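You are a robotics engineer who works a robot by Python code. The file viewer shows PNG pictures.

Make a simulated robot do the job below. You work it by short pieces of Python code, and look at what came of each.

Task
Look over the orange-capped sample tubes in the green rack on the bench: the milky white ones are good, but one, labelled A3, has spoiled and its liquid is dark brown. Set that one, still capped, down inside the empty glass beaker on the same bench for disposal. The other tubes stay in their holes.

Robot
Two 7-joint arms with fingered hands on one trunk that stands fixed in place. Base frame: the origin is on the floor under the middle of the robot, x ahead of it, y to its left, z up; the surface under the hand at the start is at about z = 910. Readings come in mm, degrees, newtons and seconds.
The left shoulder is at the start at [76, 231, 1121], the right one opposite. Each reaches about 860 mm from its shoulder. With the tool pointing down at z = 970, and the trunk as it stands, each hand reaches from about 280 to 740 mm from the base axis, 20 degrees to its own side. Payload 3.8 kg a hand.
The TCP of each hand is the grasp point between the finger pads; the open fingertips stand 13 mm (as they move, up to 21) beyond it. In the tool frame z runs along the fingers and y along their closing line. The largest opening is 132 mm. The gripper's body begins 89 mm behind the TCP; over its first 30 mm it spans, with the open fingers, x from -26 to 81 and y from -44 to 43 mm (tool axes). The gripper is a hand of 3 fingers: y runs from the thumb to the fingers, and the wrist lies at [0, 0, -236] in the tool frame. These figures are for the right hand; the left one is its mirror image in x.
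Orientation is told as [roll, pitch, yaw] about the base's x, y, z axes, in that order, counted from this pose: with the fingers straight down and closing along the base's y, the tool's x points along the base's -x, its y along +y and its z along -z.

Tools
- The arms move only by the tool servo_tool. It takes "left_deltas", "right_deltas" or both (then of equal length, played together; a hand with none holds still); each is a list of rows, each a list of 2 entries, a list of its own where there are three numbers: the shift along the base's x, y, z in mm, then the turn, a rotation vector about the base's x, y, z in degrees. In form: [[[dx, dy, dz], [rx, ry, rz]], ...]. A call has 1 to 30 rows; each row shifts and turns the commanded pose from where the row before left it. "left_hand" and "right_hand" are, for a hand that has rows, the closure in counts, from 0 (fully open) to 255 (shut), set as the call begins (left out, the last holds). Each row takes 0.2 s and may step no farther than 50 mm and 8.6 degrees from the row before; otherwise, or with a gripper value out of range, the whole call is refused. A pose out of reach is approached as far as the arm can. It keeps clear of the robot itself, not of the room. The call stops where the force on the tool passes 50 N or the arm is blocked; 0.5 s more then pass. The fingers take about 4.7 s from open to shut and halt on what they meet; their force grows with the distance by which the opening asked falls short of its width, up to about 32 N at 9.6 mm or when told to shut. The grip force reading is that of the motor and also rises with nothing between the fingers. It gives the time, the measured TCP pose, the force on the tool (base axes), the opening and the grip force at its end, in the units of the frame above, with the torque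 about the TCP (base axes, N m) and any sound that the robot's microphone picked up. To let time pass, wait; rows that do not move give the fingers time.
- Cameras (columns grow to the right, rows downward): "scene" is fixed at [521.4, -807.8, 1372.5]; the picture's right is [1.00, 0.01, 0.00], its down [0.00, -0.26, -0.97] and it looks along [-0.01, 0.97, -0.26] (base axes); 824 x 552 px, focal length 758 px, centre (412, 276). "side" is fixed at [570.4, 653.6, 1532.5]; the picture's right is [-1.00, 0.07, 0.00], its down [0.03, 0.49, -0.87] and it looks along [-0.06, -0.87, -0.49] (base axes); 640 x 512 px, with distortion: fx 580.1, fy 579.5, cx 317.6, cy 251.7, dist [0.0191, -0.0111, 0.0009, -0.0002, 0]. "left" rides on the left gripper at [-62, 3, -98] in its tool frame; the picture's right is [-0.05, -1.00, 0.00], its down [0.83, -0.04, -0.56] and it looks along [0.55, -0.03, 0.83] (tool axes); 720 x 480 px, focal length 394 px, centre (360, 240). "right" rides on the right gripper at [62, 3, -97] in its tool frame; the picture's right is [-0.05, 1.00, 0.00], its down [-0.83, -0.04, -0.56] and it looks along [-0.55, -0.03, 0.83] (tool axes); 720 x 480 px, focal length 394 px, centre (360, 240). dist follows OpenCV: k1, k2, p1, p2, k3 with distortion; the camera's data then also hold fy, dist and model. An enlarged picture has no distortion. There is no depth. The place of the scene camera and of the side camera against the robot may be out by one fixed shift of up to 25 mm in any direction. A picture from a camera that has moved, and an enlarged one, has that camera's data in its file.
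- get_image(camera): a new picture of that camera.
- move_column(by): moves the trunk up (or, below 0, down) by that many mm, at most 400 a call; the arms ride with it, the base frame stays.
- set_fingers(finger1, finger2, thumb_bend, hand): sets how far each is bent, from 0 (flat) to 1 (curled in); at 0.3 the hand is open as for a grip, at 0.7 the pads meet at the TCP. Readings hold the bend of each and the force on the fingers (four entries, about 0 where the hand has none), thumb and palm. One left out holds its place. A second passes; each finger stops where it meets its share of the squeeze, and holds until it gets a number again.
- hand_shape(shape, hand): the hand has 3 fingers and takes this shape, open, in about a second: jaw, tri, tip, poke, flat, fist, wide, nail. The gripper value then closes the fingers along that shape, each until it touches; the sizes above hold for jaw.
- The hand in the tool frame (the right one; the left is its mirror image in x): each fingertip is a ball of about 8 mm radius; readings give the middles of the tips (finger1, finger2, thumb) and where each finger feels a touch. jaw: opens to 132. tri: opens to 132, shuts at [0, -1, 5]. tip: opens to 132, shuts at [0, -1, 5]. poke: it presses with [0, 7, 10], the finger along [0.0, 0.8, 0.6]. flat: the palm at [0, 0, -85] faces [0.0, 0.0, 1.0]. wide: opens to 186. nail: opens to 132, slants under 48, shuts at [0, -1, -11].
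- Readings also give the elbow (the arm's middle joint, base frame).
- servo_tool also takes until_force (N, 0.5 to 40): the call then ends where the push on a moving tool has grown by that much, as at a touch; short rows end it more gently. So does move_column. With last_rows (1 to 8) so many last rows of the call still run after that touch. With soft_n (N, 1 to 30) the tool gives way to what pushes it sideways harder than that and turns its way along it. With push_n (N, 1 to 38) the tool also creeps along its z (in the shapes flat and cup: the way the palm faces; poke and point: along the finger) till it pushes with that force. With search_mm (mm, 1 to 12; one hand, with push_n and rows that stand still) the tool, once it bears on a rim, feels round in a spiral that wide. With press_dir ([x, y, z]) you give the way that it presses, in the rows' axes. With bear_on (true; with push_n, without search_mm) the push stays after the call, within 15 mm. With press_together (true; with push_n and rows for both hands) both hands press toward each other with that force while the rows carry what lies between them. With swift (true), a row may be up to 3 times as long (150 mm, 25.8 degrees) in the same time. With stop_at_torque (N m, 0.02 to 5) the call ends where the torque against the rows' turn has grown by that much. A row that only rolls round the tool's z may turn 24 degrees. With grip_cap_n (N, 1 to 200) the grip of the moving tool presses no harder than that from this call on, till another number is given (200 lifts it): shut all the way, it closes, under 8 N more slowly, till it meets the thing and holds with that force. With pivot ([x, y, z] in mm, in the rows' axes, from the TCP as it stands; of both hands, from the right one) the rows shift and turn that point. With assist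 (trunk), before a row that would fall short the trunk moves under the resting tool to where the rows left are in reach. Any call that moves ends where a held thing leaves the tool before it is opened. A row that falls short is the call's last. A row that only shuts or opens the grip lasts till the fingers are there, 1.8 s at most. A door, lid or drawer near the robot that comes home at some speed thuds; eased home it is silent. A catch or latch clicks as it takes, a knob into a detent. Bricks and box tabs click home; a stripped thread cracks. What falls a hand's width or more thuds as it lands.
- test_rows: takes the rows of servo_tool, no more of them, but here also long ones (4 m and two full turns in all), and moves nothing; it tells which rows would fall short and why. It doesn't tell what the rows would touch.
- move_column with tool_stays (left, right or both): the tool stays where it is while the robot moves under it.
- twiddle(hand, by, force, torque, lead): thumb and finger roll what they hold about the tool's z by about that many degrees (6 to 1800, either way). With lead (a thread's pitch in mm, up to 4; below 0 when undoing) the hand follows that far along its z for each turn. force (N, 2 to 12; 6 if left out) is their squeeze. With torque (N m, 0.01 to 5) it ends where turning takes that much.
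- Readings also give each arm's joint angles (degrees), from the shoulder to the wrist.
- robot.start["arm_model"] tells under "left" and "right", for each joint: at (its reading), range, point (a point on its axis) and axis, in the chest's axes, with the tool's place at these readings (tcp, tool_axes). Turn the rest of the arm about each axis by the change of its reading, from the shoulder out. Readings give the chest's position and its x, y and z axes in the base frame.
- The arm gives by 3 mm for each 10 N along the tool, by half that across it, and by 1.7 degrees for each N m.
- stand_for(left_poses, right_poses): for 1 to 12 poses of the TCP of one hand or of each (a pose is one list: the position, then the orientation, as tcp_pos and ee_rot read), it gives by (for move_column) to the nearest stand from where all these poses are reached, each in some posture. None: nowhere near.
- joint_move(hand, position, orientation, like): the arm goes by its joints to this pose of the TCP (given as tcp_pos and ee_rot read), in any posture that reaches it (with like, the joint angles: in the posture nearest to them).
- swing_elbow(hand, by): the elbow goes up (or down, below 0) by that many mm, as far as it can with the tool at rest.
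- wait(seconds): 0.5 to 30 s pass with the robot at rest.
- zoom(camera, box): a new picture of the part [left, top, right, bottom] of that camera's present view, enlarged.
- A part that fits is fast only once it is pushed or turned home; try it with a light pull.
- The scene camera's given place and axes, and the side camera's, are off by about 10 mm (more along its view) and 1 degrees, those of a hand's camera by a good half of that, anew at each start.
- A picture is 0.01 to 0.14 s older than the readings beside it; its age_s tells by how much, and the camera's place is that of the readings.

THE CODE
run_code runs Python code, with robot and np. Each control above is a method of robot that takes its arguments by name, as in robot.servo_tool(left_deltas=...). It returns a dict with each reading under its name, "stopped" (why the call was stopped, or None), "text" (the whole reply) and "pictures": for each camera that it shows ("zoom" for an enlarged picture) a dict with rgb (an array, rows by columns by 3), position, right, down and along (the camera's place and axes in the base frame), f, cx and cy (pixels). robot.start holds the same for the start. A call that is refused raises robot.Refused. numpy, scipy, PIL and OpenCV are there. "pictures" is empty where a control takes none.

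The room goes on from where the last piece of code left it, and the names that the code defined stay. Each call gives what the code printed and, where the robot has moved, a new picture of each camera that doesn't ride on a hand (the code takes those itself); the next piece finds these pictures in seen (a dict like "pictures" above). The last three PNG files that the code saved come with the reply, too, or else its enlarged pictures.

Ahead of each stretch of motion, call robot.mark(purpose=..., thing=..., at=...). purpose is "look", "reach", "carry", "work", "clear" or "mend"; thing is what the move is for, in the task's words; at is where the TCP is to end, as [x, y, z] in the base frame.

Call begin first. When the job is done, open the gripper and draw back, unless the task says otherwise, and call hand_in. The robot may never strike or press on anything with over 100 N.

Request:
begin()

```text
The code runs in /workdir/runs/start0.
clock: 0.0
left_tcp_pos: [290.4, 90.6, 1252.9]
left_ee_rot: [-0.1, 0.0, -0.1]
left_force: [0.0, 1.2, 1.3]
left_moment: [0.03, -0.01, 0.0]
left_finger_gap: 132.0
left_finger_force: 0.0
left_shape: jaw
left_bend: [0.3, 0.3, 0.3]
left_finger forces: [0.1, 0.0, 0.0, 0.0, 0.1, 0.1]
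left_fingertips: [[-12.0, 74.5, 5.0], [11.8, 73.6, 4.8], [0.1, -75.5, 3.9]]
left_joint angles: [154.9, 59.6, -63.1, 98.7, -38.4, 115.2, 1.8]
left_elbow: [281.6, 349.0, 1342.9]
right_tcp_pos: [402.8, -176.5, 1256.3]
right_ee_rot: [0.1, 0.1, 0.0]
right_force: [0.0, -0.4, -0.1]
right_moment: [0.02, 0.01, -0.02]
right_finger_gap: 132.1
right_finger_force: 0.0
right_shape: jaw
right_bend: [0.3, 0.3, 0.3]
right_finger forces: [0.0, 0.0, 0.0, 0.1, 0.0, 0.0]
right_fingertips: [[11.8, 74.7, 6.0], [-12.5, 74.0, 5.7], [0.1, -74.4, 4.0]]
right_joint angles: [163.5, 67.6, -91.8, 84.5, 134.2, -115.2, -32.0]
right_elbow: [248.8, -386.2, 1349.5]
trunk travel left (down, up): [-398.0, 84.0]
chest position: [34.5, 0.1, 1098.5]
chest axes: [[0.9128, 0.0, -0.4084], [0.0, 1.0, 0.0], [0.4084, 0.0, 0.9128]]
at 0 s; pictures: scene, side
```

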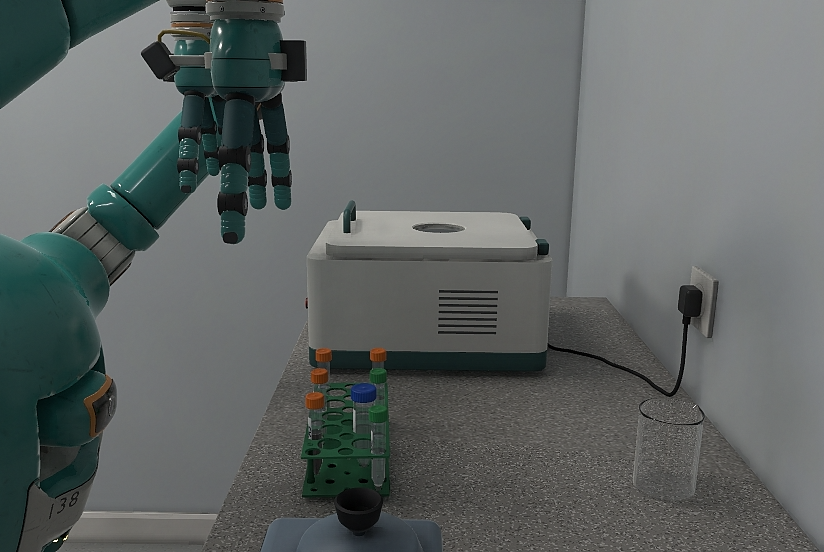

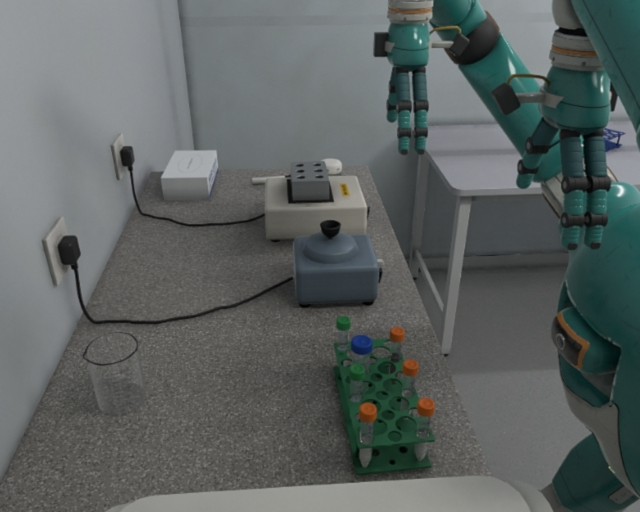

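```python
from PIL import Image
import json
def sv(p,n):
    Image.fromarray(p['rgb']).save(n)
z1=robot.zoom(camera='scene',box=[270,335,430,510])['pictures']['zoom']; sv(z1,'z1.png')
z2=robot.zoom(camera='side',box=[310,305,460,485])['pictures']['zoom']; sv(z2,'z2.png')
r=robot.get_image(camera='right')['pictures']['right']; sv(r,'r.png')
for p in (z1,z2,r): print({k:v for k,v in p.items() if k!='rgb'}, p['rgb'].shape)
print(robot.start.keys())
print(robot.start['arm_model'])
```

```text
{'position': array([ 521.4, -807.8, 1372.5]), 'right': array([0.9999, 0.0124, 0.    ]), 'down': array([ 0.0032, -0.261 , -0.9653]), 'along': array([-0.012 ,  0.9653, -0.261 ]), 'f': 2391.9, 'cx': 607.6, 'cy': -186.1, 'age_s': 0.076} (552, 824, 3)
{'position': array([ 570.4,  653.6, 1532.5]), 'right': array([-0.9975,  0.0705,  0.    ]), 'down': array([ 0.0346,  0.4891, -0.8716]), 'along': array([-0.0615, -0.8694, -0.4903]), 'f': 1655.8, 'cx': 127.8, 'cy': -152.2, 'age_s': 0.101} (512, 640, 3)
{'position': array([ 342.1, -172.1, 1354.5]), 'right': array([5.160e-02, 9.987e-01, 5.000e-04]), 'down': array([ 0.8313, -0.0432,  0.5542]), 'along': array([ 0.5535, -0.0282, -0.8324]), 'f': 394.5, 'cx': 360.0, 'cy': 240.0, 'age_s': 0.085} (480, 720, 3)
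dict_keys(['stopped', 'text', 'clock', 'left_tcp_pos', 'left_ee_rot', 'left_force', 'left_moment', 'left_finger_gap', 'left_finger_force', 'left_shape', 'left_bend', 'left_finger forces', 'left_fingertips', 'left_joint angles', 'left_elbow', 'right_tcp_pos', 'right_ee_rot', 'right_force', 'right_moment', 'right_finger_gap', 'right_finger_force', 'right_shape', 'right_bend', 'right_finger forces', 'right_fingertips', 'right_joint angles', 'right_elbow', 'trunk travel left (down, up)', 'chest position', 'chest axes', 'pictures', 'arm_model'])
{'left': {'at': [154.86, 59.59, -63.09, 98.69, -38.42, 115.16, 1.81], 'range': [[-66.0, 170.0], [-23.0, 147.0], [-147.0, 147.0], [2.0, 144.0], [-164.0, 164.0], [-115.0, 115.0], [-172.0, 172.0]], 'point': [[20.0, 173.9, 0.0], [28.7, 231.4, 37.1], [59.0, 274.6, 118.2], [125.3, 350.4, 322.3], [114.7, 273.5, 385.0], [74.2, 90.5, 461.2], [96.7, 90.4, 411.0]], 'axis': [[0.0, -0.9553, -0.2955], [-0.9053, -0.1256, 0.4059], [-0.3138, -0.4466, -0.8379], [0.9369, -0.289, -0.1968], [0.1999, 0.9045, -0.3767], [0.9123, -0.0316, 0.4084], [-0.4086, 0.0004, 0.9127]], 'slides': [False, False, False, False, False, False, False], 'tcp': [170.8, 90.4, 245.5], 'tool_axes': [[-0.9127, 0.0, -0.4086], [0.0001, 1.0, -0.0003], [0.4086, -0.0004, -0.9127]]}, 'right': {'at': [163.54, 67.64, -91.78, 84.53, 134.15, -115.17, -32.02], 'range': [[-66.0, 170.0], [-23.0, 147.0], [-147.0, 147.0], [2.0, 144.0], [-164.0, 164.0], [-115.0, 115.0], [-172.0, 172.0]], 'point': [[20.0, -173.9, 0.0], [25.8, -231.1, 38.2], [43.2, -284.9, 116.6], [91.3, -386.1, 314.8], [121.1, -331.7, 392.9], [174.6, -176.5, 511.2], [197.0, -176.4, 461.0]], 'axis': [[0.0, -0.9553, 0.2955], [0.959, -0.0837, -0.2707], [0.1804, -0.5563, 0.8112], [-0.9517, 0.1094, 0.2867], [0.2643, 0.767, 0.5847], [0.7748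, -0.5299, 0.3448], [0.4073, 0.0014, -0.9133]], 'slides': [False, False, False, False, False, False, False], 'tcp': [270.9, -176.2, 295.4], 'tool_axes': [[-0.9133, -0.0004, -0.4074], [-0.001, 1.0, 0.0011], [0.4073, 0.0014, -0.9133]]}}
at 0 s; pictures: z1.png, z2.png, r.png
```

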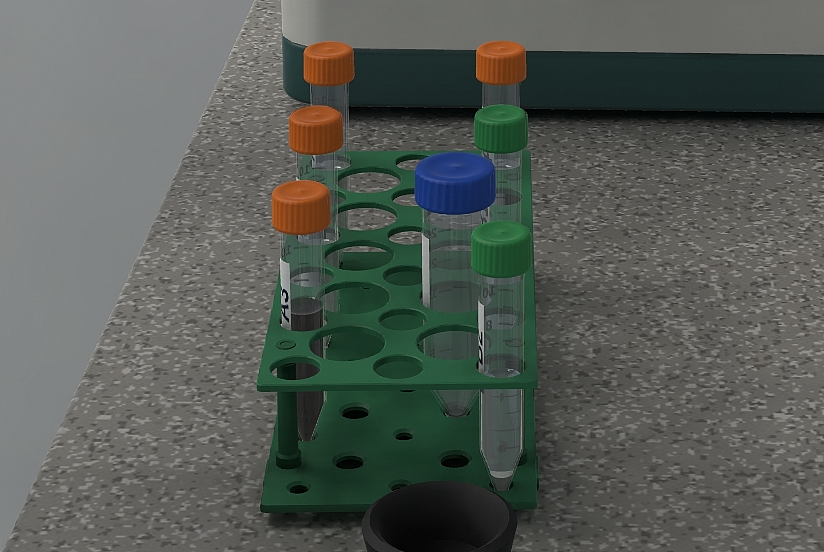

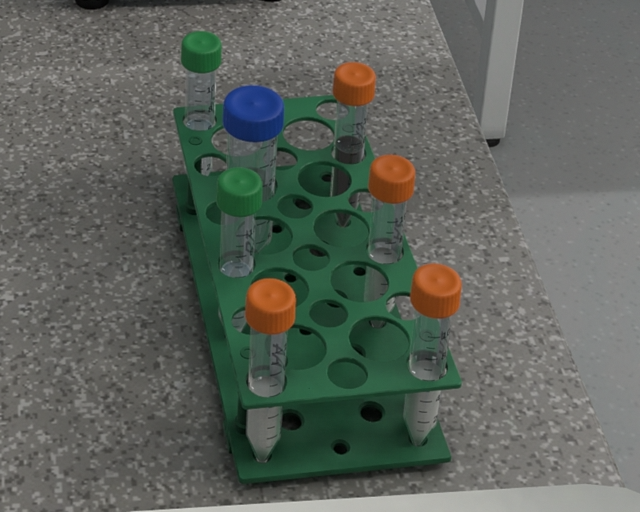

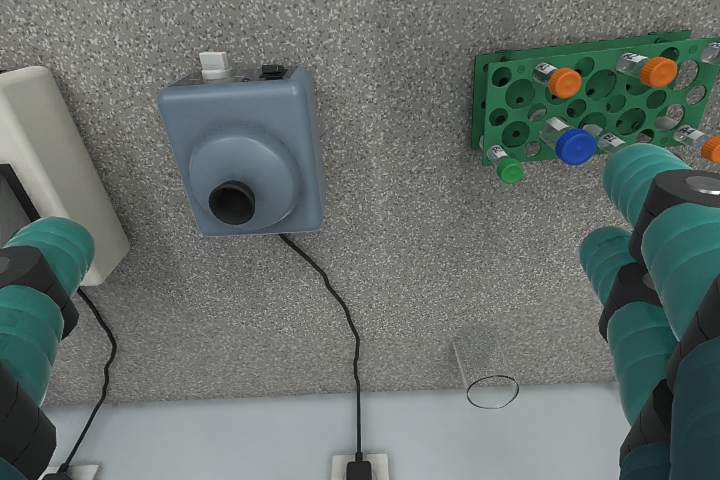

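```python
l=robot.get_image(camera='left')['pictures']['left']; sv(l,'l.png')
z3=robot.zoom(camera='right',box=[470,20,720,200])['pictures']['zoom']; sv(z3,'z3.png')
z4=robot.zoom(camera='scene',box=[600,380,750,515])['pictures']['zoom']; sv(z4,'z4.png')
for p in (l,z3,z4): print({k:v for k,v in p.items() if k!='rgb'}, p['rgb'].shape)
```

```text
{'position': array([ 353. ,   94.4, 1352.1]), 'right': array([ 5.040e-02, -9.987e-01, -8.000e-04]), 'down': array([-0.8308, -0.0424,  0.5548]), 'along': array([-0.5541, -0.0273, -0.8319]), 'f': 394.5, 'cx': 360.0, 'cy': 240.0, 'age_s': 0.087} (480, 720, 3)
{'position': array([ 342.1, -172.1, 1354.5]), 'right': array([5.160e-02, 9.987e-01, 5.000e-04]), 'down': array([ 0.8313, -0.0432,  0.5542]), 'along': array([ 0.5535, -0.0282, -0.8324]), 'f': 1051.9, 'cx': -240.0, 'cy': 586.7, 'age_s': 0.085} (480, 720, 3)
{'position': array([ 521.4, -807.8, 1372.5]), 'right': array([0.9999, 0.0124, 0.    ]), 'down': array([ 0.0032, -0.261 , -0.9653]), 'along': array([-0.012 ,  0.9653, -0.261 ]), 'f': 3100.6, 'cx': -663.4, 'cy': -425.2, 'age_s': 0.076} (552, 824, 3)
at 0 s; pictures: l.png, z3.png, z4.png
```

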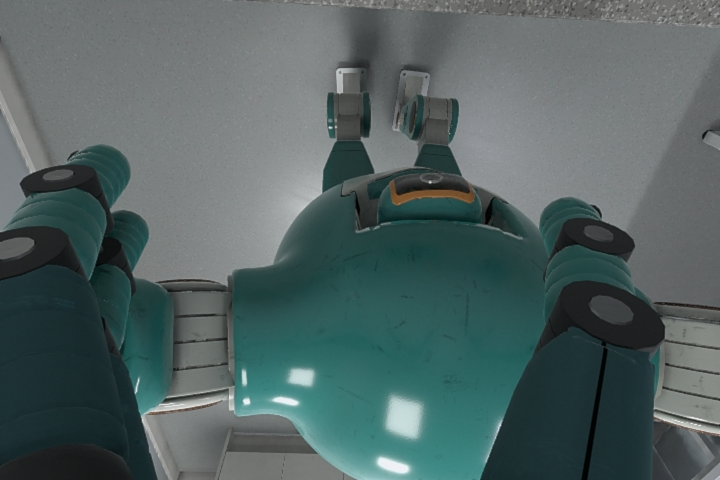

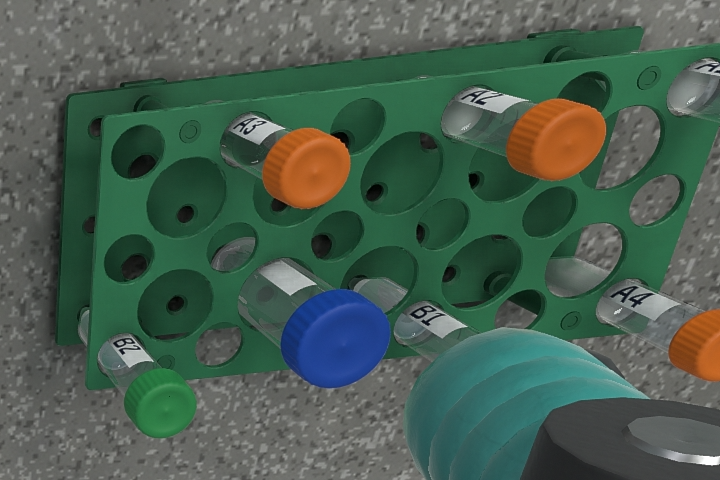

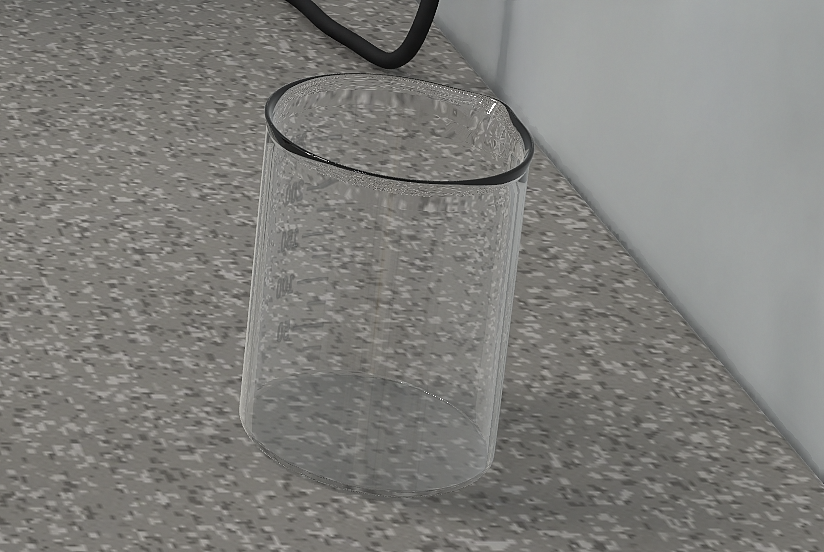

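```python
def ray(p,u,v):
    d=p['along']+p['right']*(u-p['cx'])/p['f']+p['down']*(v-p['cy'])/p['f']
    return np.array(p['position'],float), d/np.linalg.norm(d)
def tri(obs):
    A=np.zeros((3,3));b=np.zeros(3);R=[ray(*o) for o in obs]
    for o,d in R:
        M=np.eye(3)-np.outer(d,d);A+=M;b+=M@o
    X=np.linalg.solve(A,b)
    return X.round(1),[round(float(np.linalg.norm(np.cross(X-o,d))),1) for o,d in R]
def proj(p,X):
    q=np.array(X,float)-p['position']
    z=q@p['along']
    return np.array([p['cx']+p['f']*(q@p['right'])/z,p['cy']+p['f']*(q@p['down'])/z]).T
def onz(p,u,v,z):
    o,d=ray(p,u,v);return (o+d*(z-o[2])/d[2]).round(1)
pts={'A3':[(301,190),(355,73),(315,170)],'A2':[(315.5,114),(393,167),(566,140)],'B2':[(501,231),(201,41),(164,408)],'blue':[(455,165),(253,101),(343,343)]}
for k,v in pts.items():
    o=[(z1,*v[0]),(z2,*v[1]),(z3,*v[2])]
    print(k,tri(o),tri(o[:2]),tri([o[0],o[2]]),tri(o[1:]))
z5=robot.zoom(camera='side',box=[60,320,180,430])['pictures']['zoom']; sv(z5,'z5.png')
z6=robot.zoom(camera='right',box=[420,310,570,420])['pictures']['zoom']; sv(z6,'z6.png')
z7=robot.zoom(camera='scene',box=[130,90,350,260])['pictures']['zoom']; sv(z7,'z7.png')
```

```text
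A3 (array([ 410. ,  -12.8, 1021.6]), [9.7, 2.3, 11.6]) (array([ 404.2,  -17.5, 1018.2]), [2.5, 2.5]) (array([ 411.1,  -14.3, 1022.7]), [10.6, 10.6]) (array([ 414.8,   -9.2, 1025.6]), [6.1, 6.1])
A2 (array([ 405.7,   59.3, 1021.2]), [9.5, 2.2, 11.3]) (array([ 399.9,   55.2, 1017.5]), [2.5, 2.5]) (array([ 406.7,   56.5, 1023.1]), [10.3, 10.3]) (array([ 410.5,   62.8, 1024.8]), [5.9, 5.9])
B2 (array([ 484.1,  -46. , 1022.4]), [10.4, 1.9, 11.8]) (array([ 478.7,  -50.2, 1018.1]), [3.5, 3.5]) (array([ 484.4,  -48.2, 1024.6]), [11.0, 11.0]) (array([ 488.8,  -42.4, 1026.6]), [6.1, 6.1])
blue (array([ 464.1,    7.7, 1023.5]), [10.2, 1.7, 11.5]) (array([ 458.7,    3.2, 1019.2]), [3.3, 3.3]) (array([ 464.4,    5.2, 1025.6]), [10.8, 10.8]) (array([ 468.9,   11.3, 1027.6]), [5.7, 5.7])
at 0 s; pictures: z5.png, z6.png, z7.png
```

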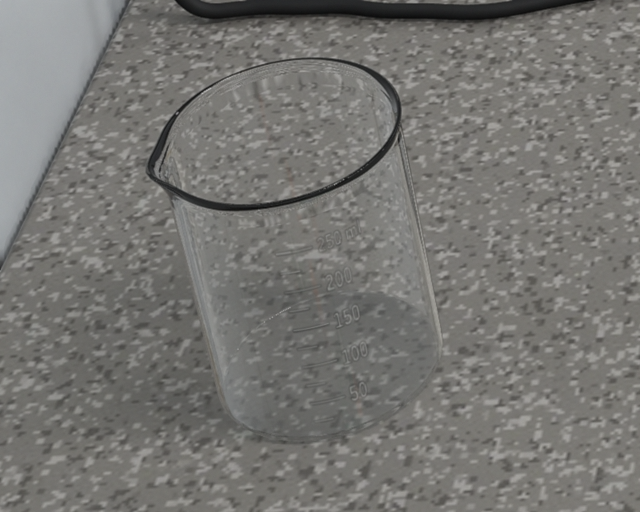

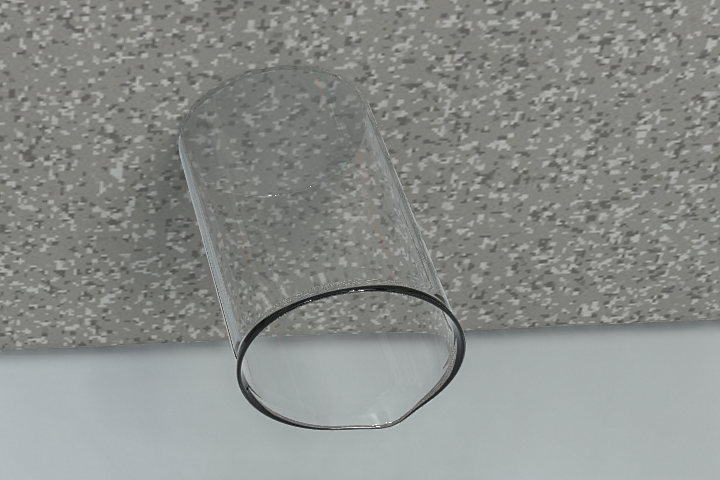

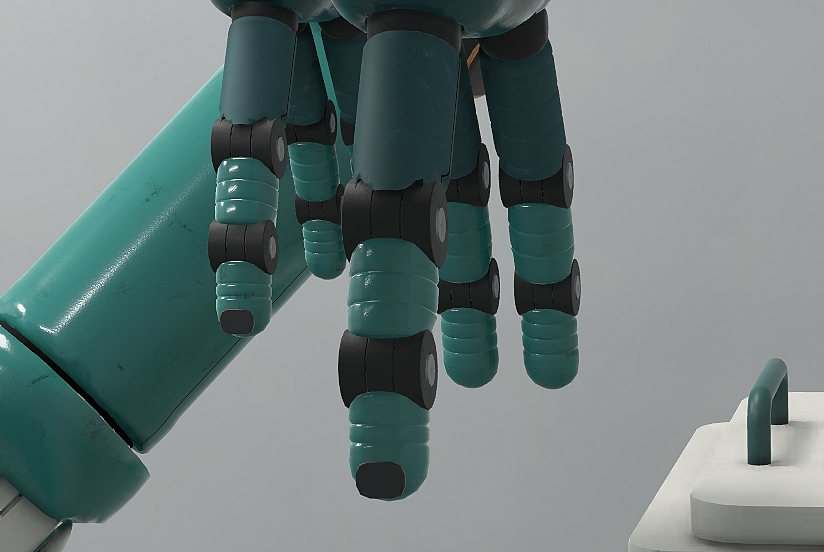

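```python
from scipy.spatial.transform import Rotation as Ro
R0=np.diag([-1.,1,-1])
def Rt(rpy): return Ro.from_euler('xyz',rpy,degrees=True).as_matrix()@R0
def tips(s,h):
    return np.array(s[h+'_tcp_pos'])+np.array(s[h+'_fingertips'])@Rt(s[h+'_ee_rot']).T
S0=robot.start
z8=robot.zoom(camera='side',box=[350,60,470,170])['pictures']['zoom']; sv(z8,'z8.png')
z9=robot.zoom(camera='side',box=[495,140,635,260])['pictures']['zoom']; sv(z9,'z9.png')
for h in ('right','left'):
    T=tips(S0,h);print(h,T.round(1));print('z7',proj(z7,T).round(1));print('z8',proj(z8,T).round(1));print('z9',proj(z9,T).round(1))
print(proj(r,tips(S0,'right')))
print(tri([(z4,399,128),(z5,280,133),(z6,351,358)]),tri([(z4,367,433),(z5,330,366),(z6,277,130)]))
```

```text
right [[ 391.  -101.8 1250.5]
 [ 415.3 -102.5 1250.7]
 [ 402.7 -250.9 1252.2]]
z7 [[551.5 373.7]
 [634.7 373.4]
 [487.9 476.3]]
z8 [[311.3 457.2]
 [230.3 457.6]
 [189.4 302.8]]
z9 [[-346.7   77.6]
 [-421.    77.9]
 [-458.6  -64. ]]
left [[ 302.5  165.1 1247.8]
 [ 278.7  164.2 1248. ]
 [ 290.2   15.1 1249.1]]
z7 [[447.9 264.8]
 [387.4 264.5]
 [314.3 317.7]]
z8 [[ 972.8  892.3]
 [1078.7  885.7]
 [ 780.8  607.6]]
z9 [[259.7 476.4]
 [356.8 470.4]
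 [ 83.7 215.4]]
[[616.75121311 169.14740551]
 [591.26037486 240.99152486]
 [113.34616867 230.42136668]]
(array([ 813.6,  -15.7, 1011.3]), [13.2, 1.9, 13.1]) (array([814.2, -15.6, 916.7]), [13.8, 1.9, 13.8])
at 0 s; pictures: z8.png, z9.png
```

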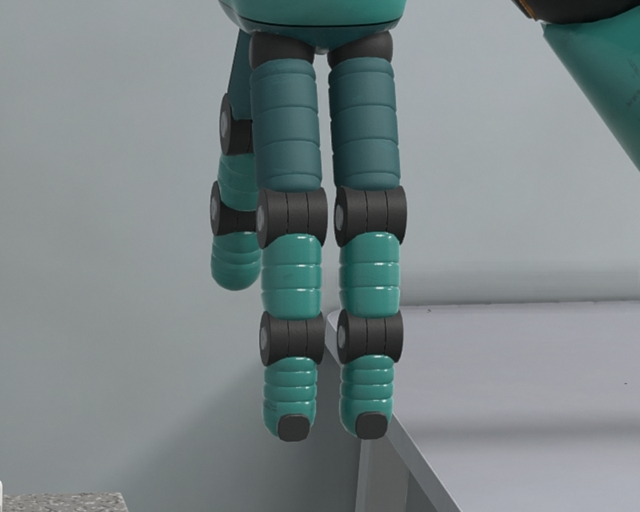

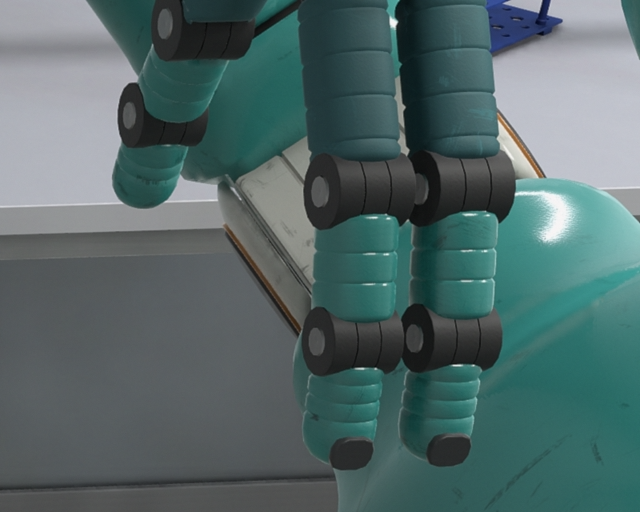

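```python
from scipy.optimize import least_squares
def tag(p,cam,s=None):
    p['cam']=cam
    return p
for p in (z1,z4,z7): tag(p,'scene')
for p in (z2,z5,z8,z9): tag(p,'side')
for p in (r,z3,z6): tag(p,'right')
def corr(p,c):
    A=np.array([p['right'],p['down'],p['along']]).T
    u,_,vt=np.linalg.svd(A);A=u@vt
    B=A@Ro.from_rotvec(c[3:6],degrees=True).as_matrix()
    q=dict(p);q['position']=np.array(p['position'])+A@c[:3];q['right'],q['down'],q['along']=B.T
    return q
TR,TL=tips(S0,'right'),tips(S0,'left')
known=[(z7,TR[0],(470,362),3),(z7,TR[1],(551,363),3),(z7,TR[2],(389,463),4),(z7,TL[1],(326,258),3),(z7,TL[2],(244,310),3),
(z8,TR[0],(366,414),3),(z8,TR[1],(289,415),3),(z8,TR[2],(236,266),3),(z9,TL[0],(338,431),4),(z9,TL[1],(435,427),4),(z9,TL[2],(142,178),4)]
unk={k:[(z1,*v[0]),(z2,*v[1]),(z3,*v[2])] for k,v in pts.items()}
unk['A4']=[(z1,501,48),(z2,270,294)];unk['A1']=[(z1,329,48),(z2,437,277)]
unk['rim']=[(z4,399,128),(z5,280,133),(z6,351,358)]
unk['bot']=[(z4,367,433),(z5,330,366),(z6,277,130)]
cams=['scene','side','right']
def BA(known,unk,verbose=True):
    ks=list(unk)
    x0=np.concatenate([np.zeros(21)]+[tri(unk[k])[0] for k in ks])
    def res(x):
        C={c:x[6*i:6*i+6] for i,c in enumerate(cams)};sh=x[18:21];o=[]
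        for p,X,uv,s in known: o+=list((proj(corr(p,C[p['cam']]),X)-uv)/s)
        for i,k in enumerate(ks):
            for p,u,v in unk[k]: o+=list((proj(corr(p,C[p['cam']]),x[21+3*i:24+3*i])-(u,v))/2)
        for c,p in (('scene',z1),('side',z2)):
            A=np.array([p['right'],p['down'],p['along']])
            o+=list((C[c][:3]-A@sh)/[7,7,14])+list(C[c][3:]/0.8)
        o+=list(C['right'][:3]/[4,4,8])+list(C['right'][3:]/0.5)+list(sh/13)
        return np.array(o)
    s=least_squares(res,x0)
    sd=np.sqrt(np.diag(np.linalg.inv(s.jac.T@s.jac)))
    C={c:s.x[6*i:6*i+6] for i,c in enumerate(cams)}
    P={k:s.x[21+3*i:24+3*i] for i,k in enumerate(ks)}
    if verbose:
        print('cost',s.cost,'shift',s.x[18:21].round(1))
        for c in C: print(c,C[c].round(2))
        for i,k in enumerate(ks): print(k,P[k].round(1),sd[21+3*i:24+3*i].round(1))
        print(s.fun.round(1))
    return C,P
C,P=BA(known,unk)
print(proj(corr(r,C['right']),TR))
for pit in (0,-10,-20,-30,-40):
    a=list(P['A3'].round())+[0,pit,0]; b=list((P['rim']+[0,0,10]).round())+[0,pit,0]; b2=list((P['rim']+[0,0,130]).round())+[0,pit,0]; a2=list((P['A3']+[0,0,130]).round())+[0,pit,0]
    print(pit,robot.stand_for(right_poses=[b,b2])['text'],'|',robot.stand_for(right_poses=[a,a2,b,b2])['text'])
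```

```text
cost 8.088202087954167 shift [17.7 -0.4 -4.4]
scene [21.63  4.31 -2.45  0.15  0.22 -0.28]
side [-18.78   5.86   2.41  -0.39   0.14   0.15]
right [ 2.64 -0.37 13.62  0.76 -0.19  0.47]
A3 [ 425.6   -7.4 1011.5] [1.5 1.8 1.8]
A2 [ 421.6   64.7 1011.6] [1.5 1.8 1.8]
B2 [ 500.1  -41.  1011.4] [1.7 2.  1.9]
blue [ 480.1   13.  1013. ] [1.6 1.9 1.9]
A4 [ 490.8  140.9 1011.3] [1.8 2.  2.1]
A1 [ 418.1  137.2 1012. ] [1.6 1.9 2. ]
rim [832.9 -14.  998.9] [3.  2.9 3.1]
bot [833.1 -13.5 903.5] [3.3 3.  3.5]
[ 0.1  0.5  0.7  0.2 -0.3 -0.3  0.  -0.2 -0.2 -0.5  0.7  0.8 -0.7  0.7
  0.2 -0.5 -0.3  0.2 -0.3 -0.3  0.8 -0.7 -0.1 -0.  -0.1  0.  -0.  -0.
 -0.1  0.2 -0.1 -0.1  0.1  0.1 -0.1  0.3 -0.1 -0.3  0.3  0.  -0.1  0.
  0.2  0.1 -0.   0.2  0.3  0.1  0.3 -0.1 -0.1 -0.  -0.1  0.  -0.2 -0.3
 -0.5 -0.2 -0.2 -0.5  0.2 -0.   0.3  0.1  0.   0.2  0.6 -0.  -0.2  0.2
  0.3 -0.4 -0.2  0.2  0.1 -0.5  0.2  0.2  0.7 -0.1  1.7  1.5 -0.4  0.9
  1.4 -0.  -0.3]
[[642.41140034 163.74157659]
 [612.12119872 245.61272672]
 [ 74.36656972 238.17128592]]
0 by: None | by: None
-10 by: None | by: None
-20 by: None | by: None
-30 by: None | by: None
-40 by: None | by: None
at 0 s; pictures: scene, side
```

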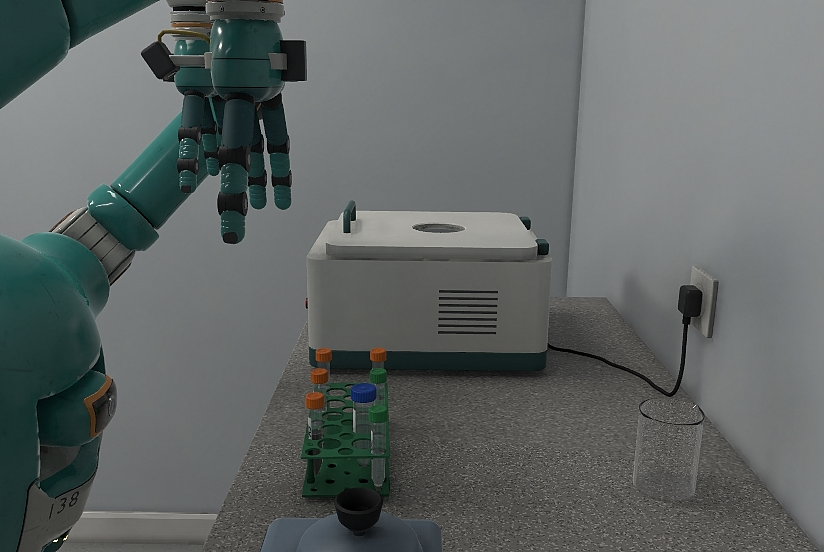

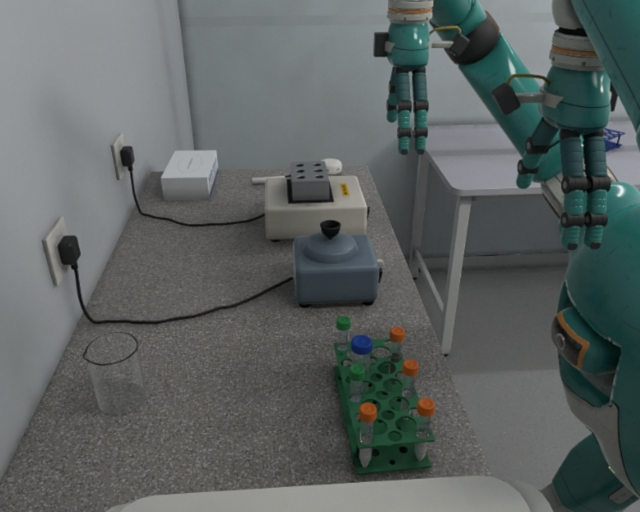

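```python
for roll180 in (0,1):
  for pit in (-35,-40,-45,-50,-55,-60,-70):
    def ori(pit,yaw,fl):
        M=Ro.from_euler('z',yaw,degrees=True)*Ro.from_euler('y',pit,degrees=True)*Ro.from_euler('z',180*fl,degrees=True)
        return [float(a) for a in M.as_euler('xyz',degrees=True).round(2)]
    o=ori(pit,16,roll180)
    print(roll180,pit,[robot.stand_for(right_poses=[list(q)+o])['by'] for q in ([828,-15,1010],[828,-15,1060],[828,-15,1125],[800,-22,1115])],
      [robot.stand_for(right_poses=[[424,-10,1010]+ori(pit,y,roll180)])['by'] for y in (16,40,60,80)])
za=tag(robot.zoom(camera='scene',box=[280,385,400,495])['pictures']['zoom'],'scene'); sv(za,'za.png')
zb=tag(robot.zoom(camera='side',box=[340,390,447,476])['pictures']['zoom'],'side'); sv(zb,'zb.png')
zc=tag(robot.zoom(camera='side',box=[330,310,437,396])['pictures']['zoom'],'side'); sv(zc,'zc.png')
```

```text
0 -35 [None, None, None, None] [0.0, 0.0, 0.0, 0.0]
0 -40 [None, None, None, None] [0.0, 0.0, 0.0, 0.0]
0 -45 [None, None, None, None] [0.0, 0.0, 0.0, 0.0]
0 -50 [None, None, None, None] [0.0, -100.0, 0.0, 0.0]
0 -55 [-100.0, None, None, 0.0] [-100.0, -100.0, 0.0, 0.0]
0 -60 [-100.0, 0.0, None, 0.0] [-200.0, -100.0, 0.0, 0.0]
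0 -70 [-100.0, -100.0, 0.0, 0.0] [-200.0, -200.0, -100.0, 0.0]
1 -35 [None, None, None, None] [0.0, 0.0, 0.0, 0.0]
1 -40 [None, None, None, None] [0.0, 0.0, 0.0, 0.0]
1 -45 [None, None, None, None] [0.0, 0.0, 0.0, 0.0]
1 -50 [None, None, None, None] [0.0, -100.0, 0.0, 0.0]
1 -55 [-100.0, None, None, 0.0] [-100.0, -100.0, 0.0, 0.0]
1 -60 [-100.0, 0.0, None, 0.0] [-200.0, -200.0, 0.0, 0.0]
1 -70 [-100.0, -100.0, 0.0, 0.0] [-200.0, -300.0, -100.0, 0.0]
at 0 s; pictures: scene, side, za.png, zb.png, zc.png
```

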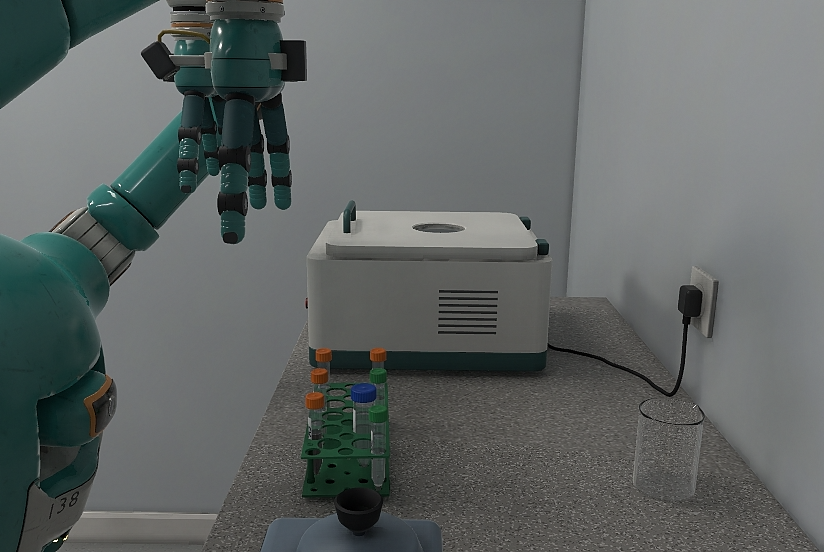

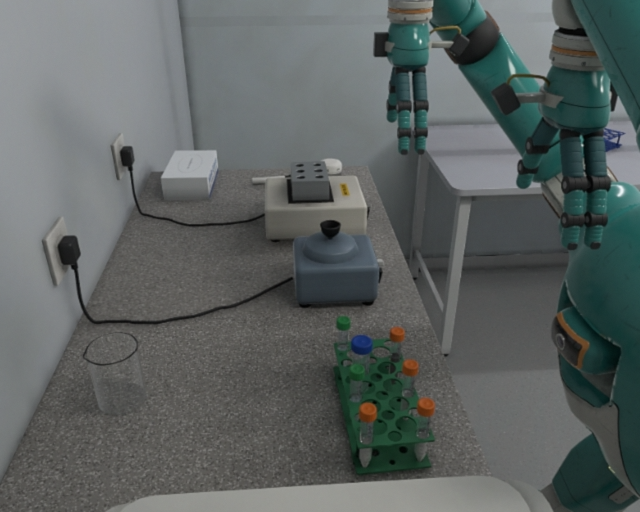

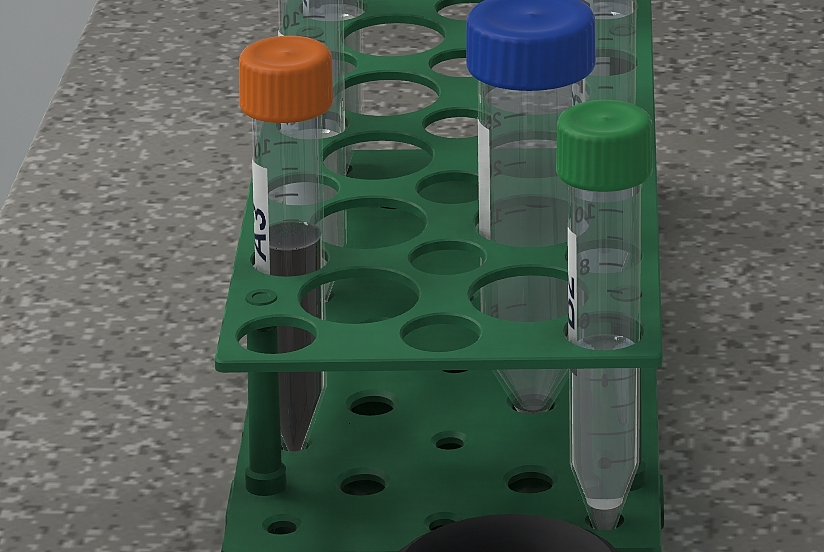

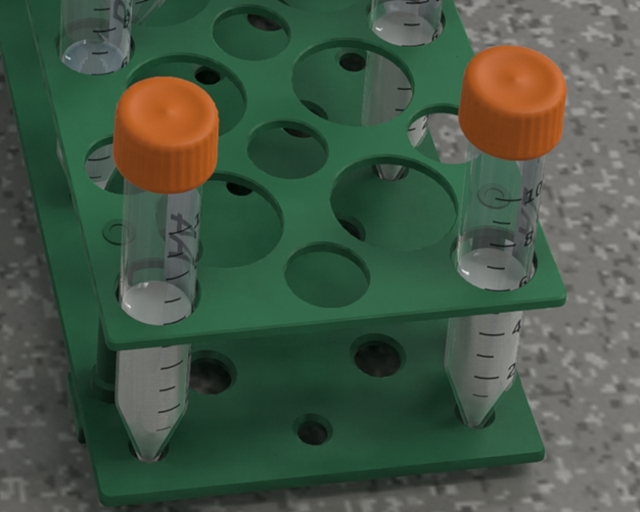

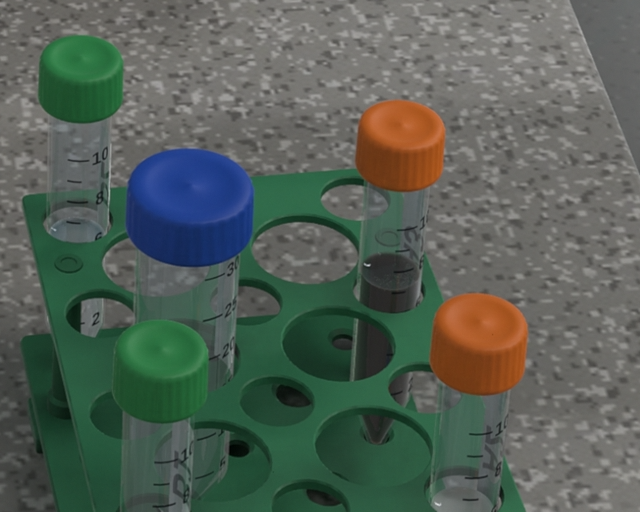

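```python
def cc(p): return corr(p,C[p['cam']])
def ctri(obs): return tri([(cc(p),u,v) for p,u,v in obs])
print('cap top',ctri([(za,285,52),(zc,401,122)]))
print('tip hole',ctri([(za,296,444),(zc,378,437)]))
print('top hole',ctri([(za,290,259),(zc,390,294)]))
print('liquid',ctri([(za,290,235),(zc,391,270)]))
A3=P['A3']
for p,w in ((za,93),(zc,89),(za,70),(zc,66)):
    q=cc(p);print('width',w*((A3-q['position'])@q['along'])/q['f'])
for dz in (0,-2,-12,-13,-14,-15,-16): print(dz,proj(cc(za),A3+[0,-10.8,dz]).round(),proj(cc(zc),A3+[0,10.8,dz]).round())
from PIL import ImageDraw
def circ(p,items,n):
    im=Image.fromarray(p['rgb']);d=ImageDraw.Draw(im);q=cc(p)
    for c,rad,col in items:
        t=np.linspace(0,2*np.pi,60)
        for u,v in proj(q,np.array(c)+np.c_[rad*np.cos(t),rad*np.sin(t),0*t]): d.ellipse([u-1,v-1,u+1,v+1],fill=col)
    im.save(n)
it=[(P['rim'],36,'red'),(P['bot'],35,'yellow')]
circ(z4,it,'a.png');circ(z5,it,'b.png');circ(z6,it,'c.png')
sc=tag(S0['pictures']['scene'],'scene');sd_=tag(S0['pictures']['side'],'side')
print('vortex cup',ctri([(sc,358,498),(sd_,330,225),(r,232,203)]))
for u,v in ((160,90),(303,80),(205,235),(322,230)): print('vortex',onz(cc(r),u,v,975))
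for u,v in ((308,372),(547,372)): print('centrifuge',onz(cc(sc),u,v,905))
for u,v in ((205,550),(305,330)): print('edge',onz(cc(sc),u,v,905))
print('rack corner',ctri([(z1,261,504),(z3,67,95)]),ctri([(z1,258,384),(z3,104,117)]))
```

```text
cap top (array([ 425.6,   -7.8, 1011.5]), [0.0, 0.0])
tip hole (array([425.1,  -6.8, 911.3]), [0.1, 0.1])
top hole (array([425.1,  -6.5, 958.9]), [0.0, 0.0])
liquid (array([425.3,  -7.6, 965.6]), [0.2, 0.2])
width 21.253125787879096
width 21.559757122148998
width 15.996976399478891
width 15.988134495076784
0 [279.  71.] [410. 151.]
-2 [279.  79.] [410. 157.]
-12 [280. 120.] [407. 190.]
-13 [280. 124.] [406. 194.]
-14 [281. 128.] [406. 197.]
-15 [281. 132.] [406. 200.]
-16 [281. 136.] [406. 203.]
vortex cup (array([ 497.3, -284.3, 1046.4]), [1.6, 2.1, 1.8])
vortex [ 417.3 -351.6  975. ]
vortex [ 416.7 -223.3  975. ]
vortex [ 570.  -353.3  975. ]
vortex [ 571.5 -224.   975. ]
centrifuge [367.7 322.1 905. ]
centrifuge [751.9 331.3 905. ]
edge [ 331.2 -148.4  905. ]
edge [332.8 527.1 905. ]
rack corner (array([415.5, -58. , 913.7]), [0.1, 0.1]) (array([415.9, -57.1, 960.2]), [0.0, 0.0])
at 0 s; pictures: a.png, b.png, c.png
```

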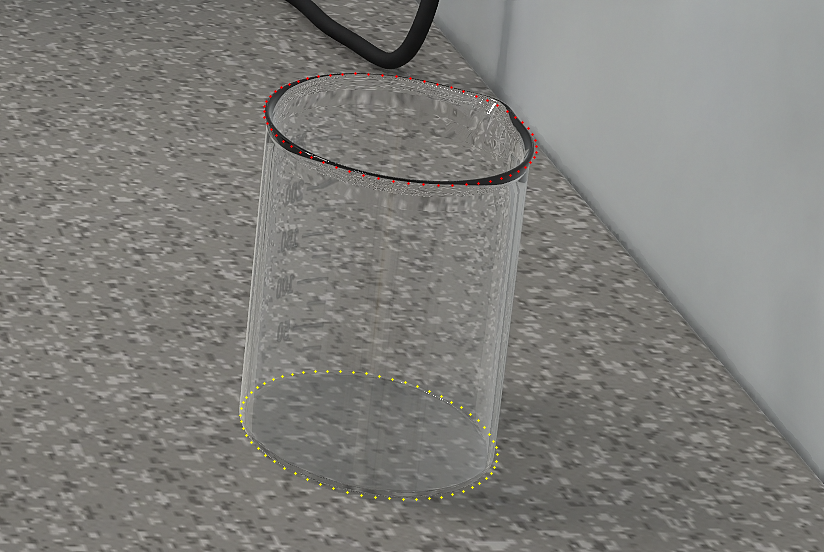

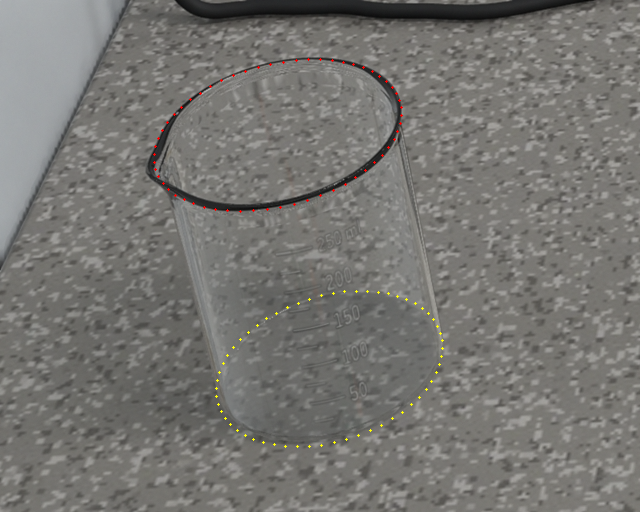

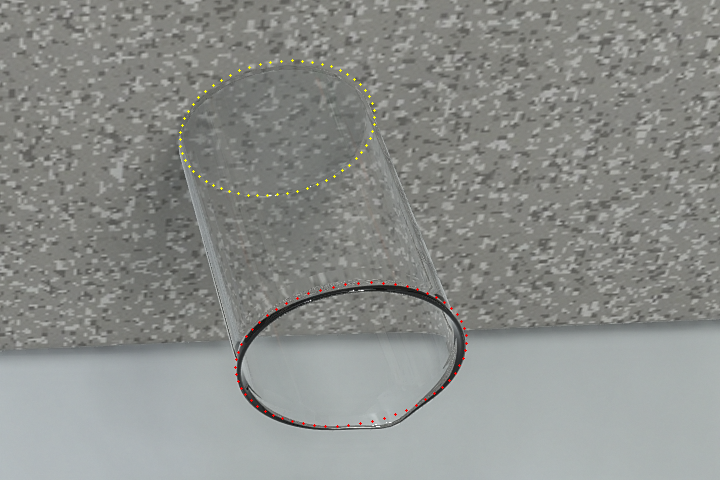

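```python
from scipy.spatial.transform import Slerp
def RO(pit,yaw,fl=0): return Ro.from_euler('z',yaw,degrees=True)*Ro.from_euler('y',pit,degrees=True)*Ro.from_euler('z',fl,degrees=True)
def rows_of(poses):
    return [[[float(x) for x in (np.array(b[0],float)-a[0])],[float(x) for x in (b[1]*a[1].inv()).as_rotvec(degrees=True)]] for a,b in zip(poses[:-1],poses[1:])]
def seg(a,b,n):
    s=Slerp([0,1],Ro.concatenate([a[1],b[1]]))
    return [(np.array(a[0],float)+(np.array(b[0],float)-a[0])*t,s(t)) for t in np.linspace(0,1,n+1)[1:]]
def pose(s): return (np.array(s['right_tcp_pos'],float),Ro.from_euler('xyz',s['right_ee_rot'],degrees=True))
cur=pose(S0)
for pit in (-58,-62,-66):
  for yaw in (60,75):
    W=[cur,([405,-60,1050],RO(pit,yaw)),([425,-8,995],RO(pit,yaw)),([425,-8,1120],RO(pit,yaw)),([808,-21,1105],RO(pit,16)),([830,-15,1050],RO(pit,16)),([840,-13,1005],RO(pit,16))]
    ps=[cur]
    for a,b,n in zip(W[:-1],W[1:],(8,2,3,8,2,2)): ps+=seg(a,b,n)
    t=robot.test_rows(right_deltas=rows_of(ps));print(pit,yaw,t['text'])
```

```text
-58 60 right hand would fall short: row 8 (row 8: joint 4 at its end (1 is at the shoulder); short by 8.0 mm and 3.0 degrees; another posture of the arm reaches the last pose; with assist the robot looks for a place from which the rows are in reach)
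right fingertips at the last pose, as now bent (base frame): [[817.0, 58.0, 993.0], [830.0, 62.0, 1014.0], [864.0, -83.0, 1004.0]]
-58 75 every row is in reach
right fingertips at the last pose, as now bent (base frame): [[817.0, 58.0, 993.0], [829.0, 62.0, 1013.0], [864.0, -83.0, 1004.0]]
-62 60 right hand would fall short: row 7, 8, 9 (row 7: joint 4 at its end (1 is at the shoulder); short by 13.0 mm and 5.0 degrees; another posture of the arm reaches the last pose; with assist the robot looks for a place from which the rows are in reach)
right fingertips at the last pose, as now bent (base frame): [[818.0, 59.0, 993.0], [829.0, 62.0, 1014.0], [864.0, -83.0, 1004.0]]
-62 75 every row is in reach
right fingertips at the last pose, as now bent (base frame): [[818.0, 59.0, 993.0], [829.0, 62.0, 1014.0], [864.0, -83.0, 1004.0]]
-66 60 right hand would fall short: row 7, 8, 9, 10 (row 7: joint 4 at its end (1 is at the shoulder); short by 26.0 mm and 9.0 degrees; another posture of the arm reaches the last pose; with assist the robot looks for a place from which the rows are in reach)
right fingertips at the last pose, as now bent (base frame): [[819.0, 59.0, 993.0], [828.0, 62.0, 1015.0], [864.0, -83.0, 1004.0]]
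-66 75 every row is in reach
right fingertips at the last pose, as now bent (base frame): [[819.0, 59.0, 993.0], [828.0, 62.0, 1015.0], [864.0, -83.0, 1004.0]]
at 0 s; pictures: scene, side
```

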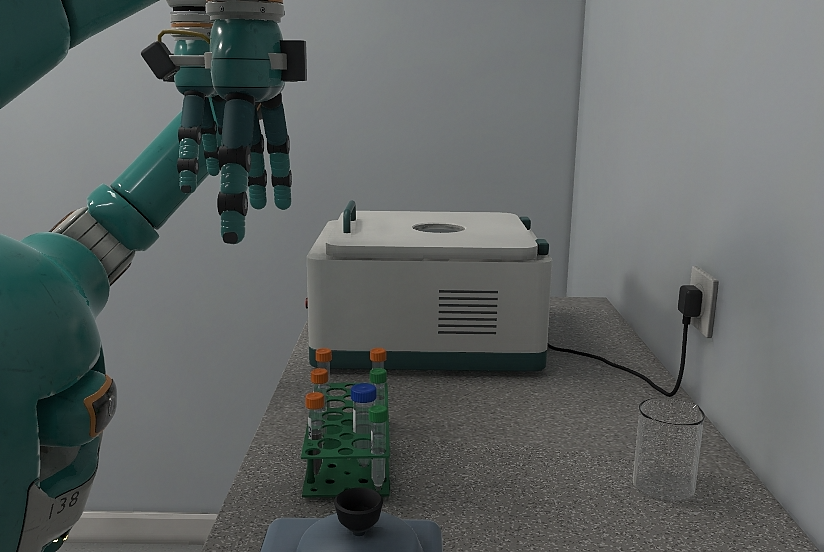

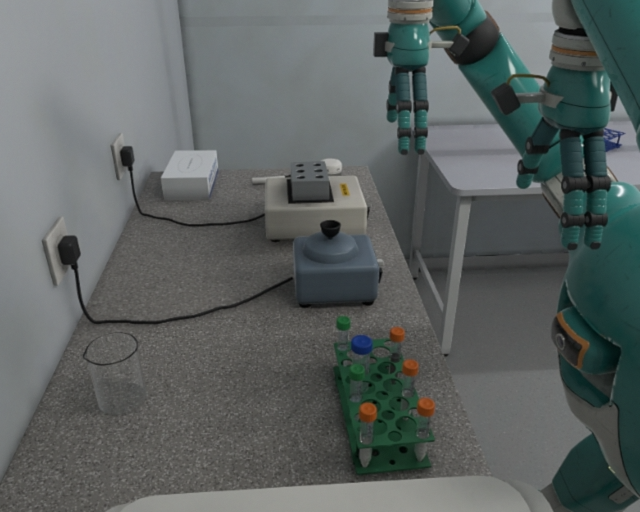

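```python
for pit in (-50,-53,-56):
    yaw=76
    W=[cur,([412,-60,1050],RO(pit,yaw)),([425,-8,1000],RO(pit,yaw)),([425,-8,1120],RO(pit,yaw)),([815,-19,1112],RO(pit,16)),([830,-15,1050],RO(pit,16)),([840,-13,1005],RO(pit,16))]
    ps=[cur]
    for a,b,n in zip(W[:-1],W[1:],(8,2,3,8,2,2)): ps+=seg(a,b,n)
    t=robot.test_rows(right_deltas=rows_of(ps));print(pit,yaw,t['text'])
robot.mark(purpose='reach',thing='spoiled tube A3',at=[425,-8,1005])
s=robot.hand_shape(shape='tip',hand='right')
def show(s):
    print('stopped',s['stopped'])
    print('\n'.join(l for l in s['text'].splitlines() if not l.startswith('left_')))
show(s)
```

```text
-50 76 every row is in reach
right fingertips at the last pose, as now bent (base frame): [[815.0, 57.0, 994.0], [830.0, 62.0, 1012.0], [863.0, -84.0, 1004.0]]
-53 76 every row is in reach
right fingertips at the last pose, as now bent (base frame): [[816.0, 58.0, 993.0], [830.0, 62.0, 1013.0], [863.0, -84.0, 1004.0]]
-56 76 every row is in reach
right fingertips at the last pose, as now bent (base frame): [[817.0, 58.0, 993.0], [830.0, 62.0, 1013.0], [864.0, -84.0, 1004.0]]
stopped None
clock: 0.9
right_tcp_pos: [402.8, -176.4, 1256.3]
right_ee_rot: [0.1, 0.1, 0.0]
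right_force: [-0.1, -0.5, -0.1]
right_moment: [0.01, -0.01, -0.04]
right_finger_gap: 132.1
right_finger_force: 0.0
right_shape: tip
right_bend: [0.3, 0.3, 0.3]
right_finger forces: [0.0, 0.1, 0.0, 0.0, 0.0, 0.0]
right_fingertips: [[11.8, 74.7, 6.0], [-12.5, 74.0, 5.7], [0.1, -74.4, 4.0]]
right_joint angles: [163.5, 67.6, -91.8, 84.5, 134.2, -115.2, -32.0]
right_elbow: [248.8, -386.2, 1349.5]
trunk travel left (down, up): [-398.0, 84.0]
chest position: [34.5, 0.1, 1098.5]
chest axes: [[0.9128, 0.0, -0.4084], [0.0, 1.0, 0.0], [0.4084, 0.0, 0.9128]]
at 1 s; pictures: scene, side
```

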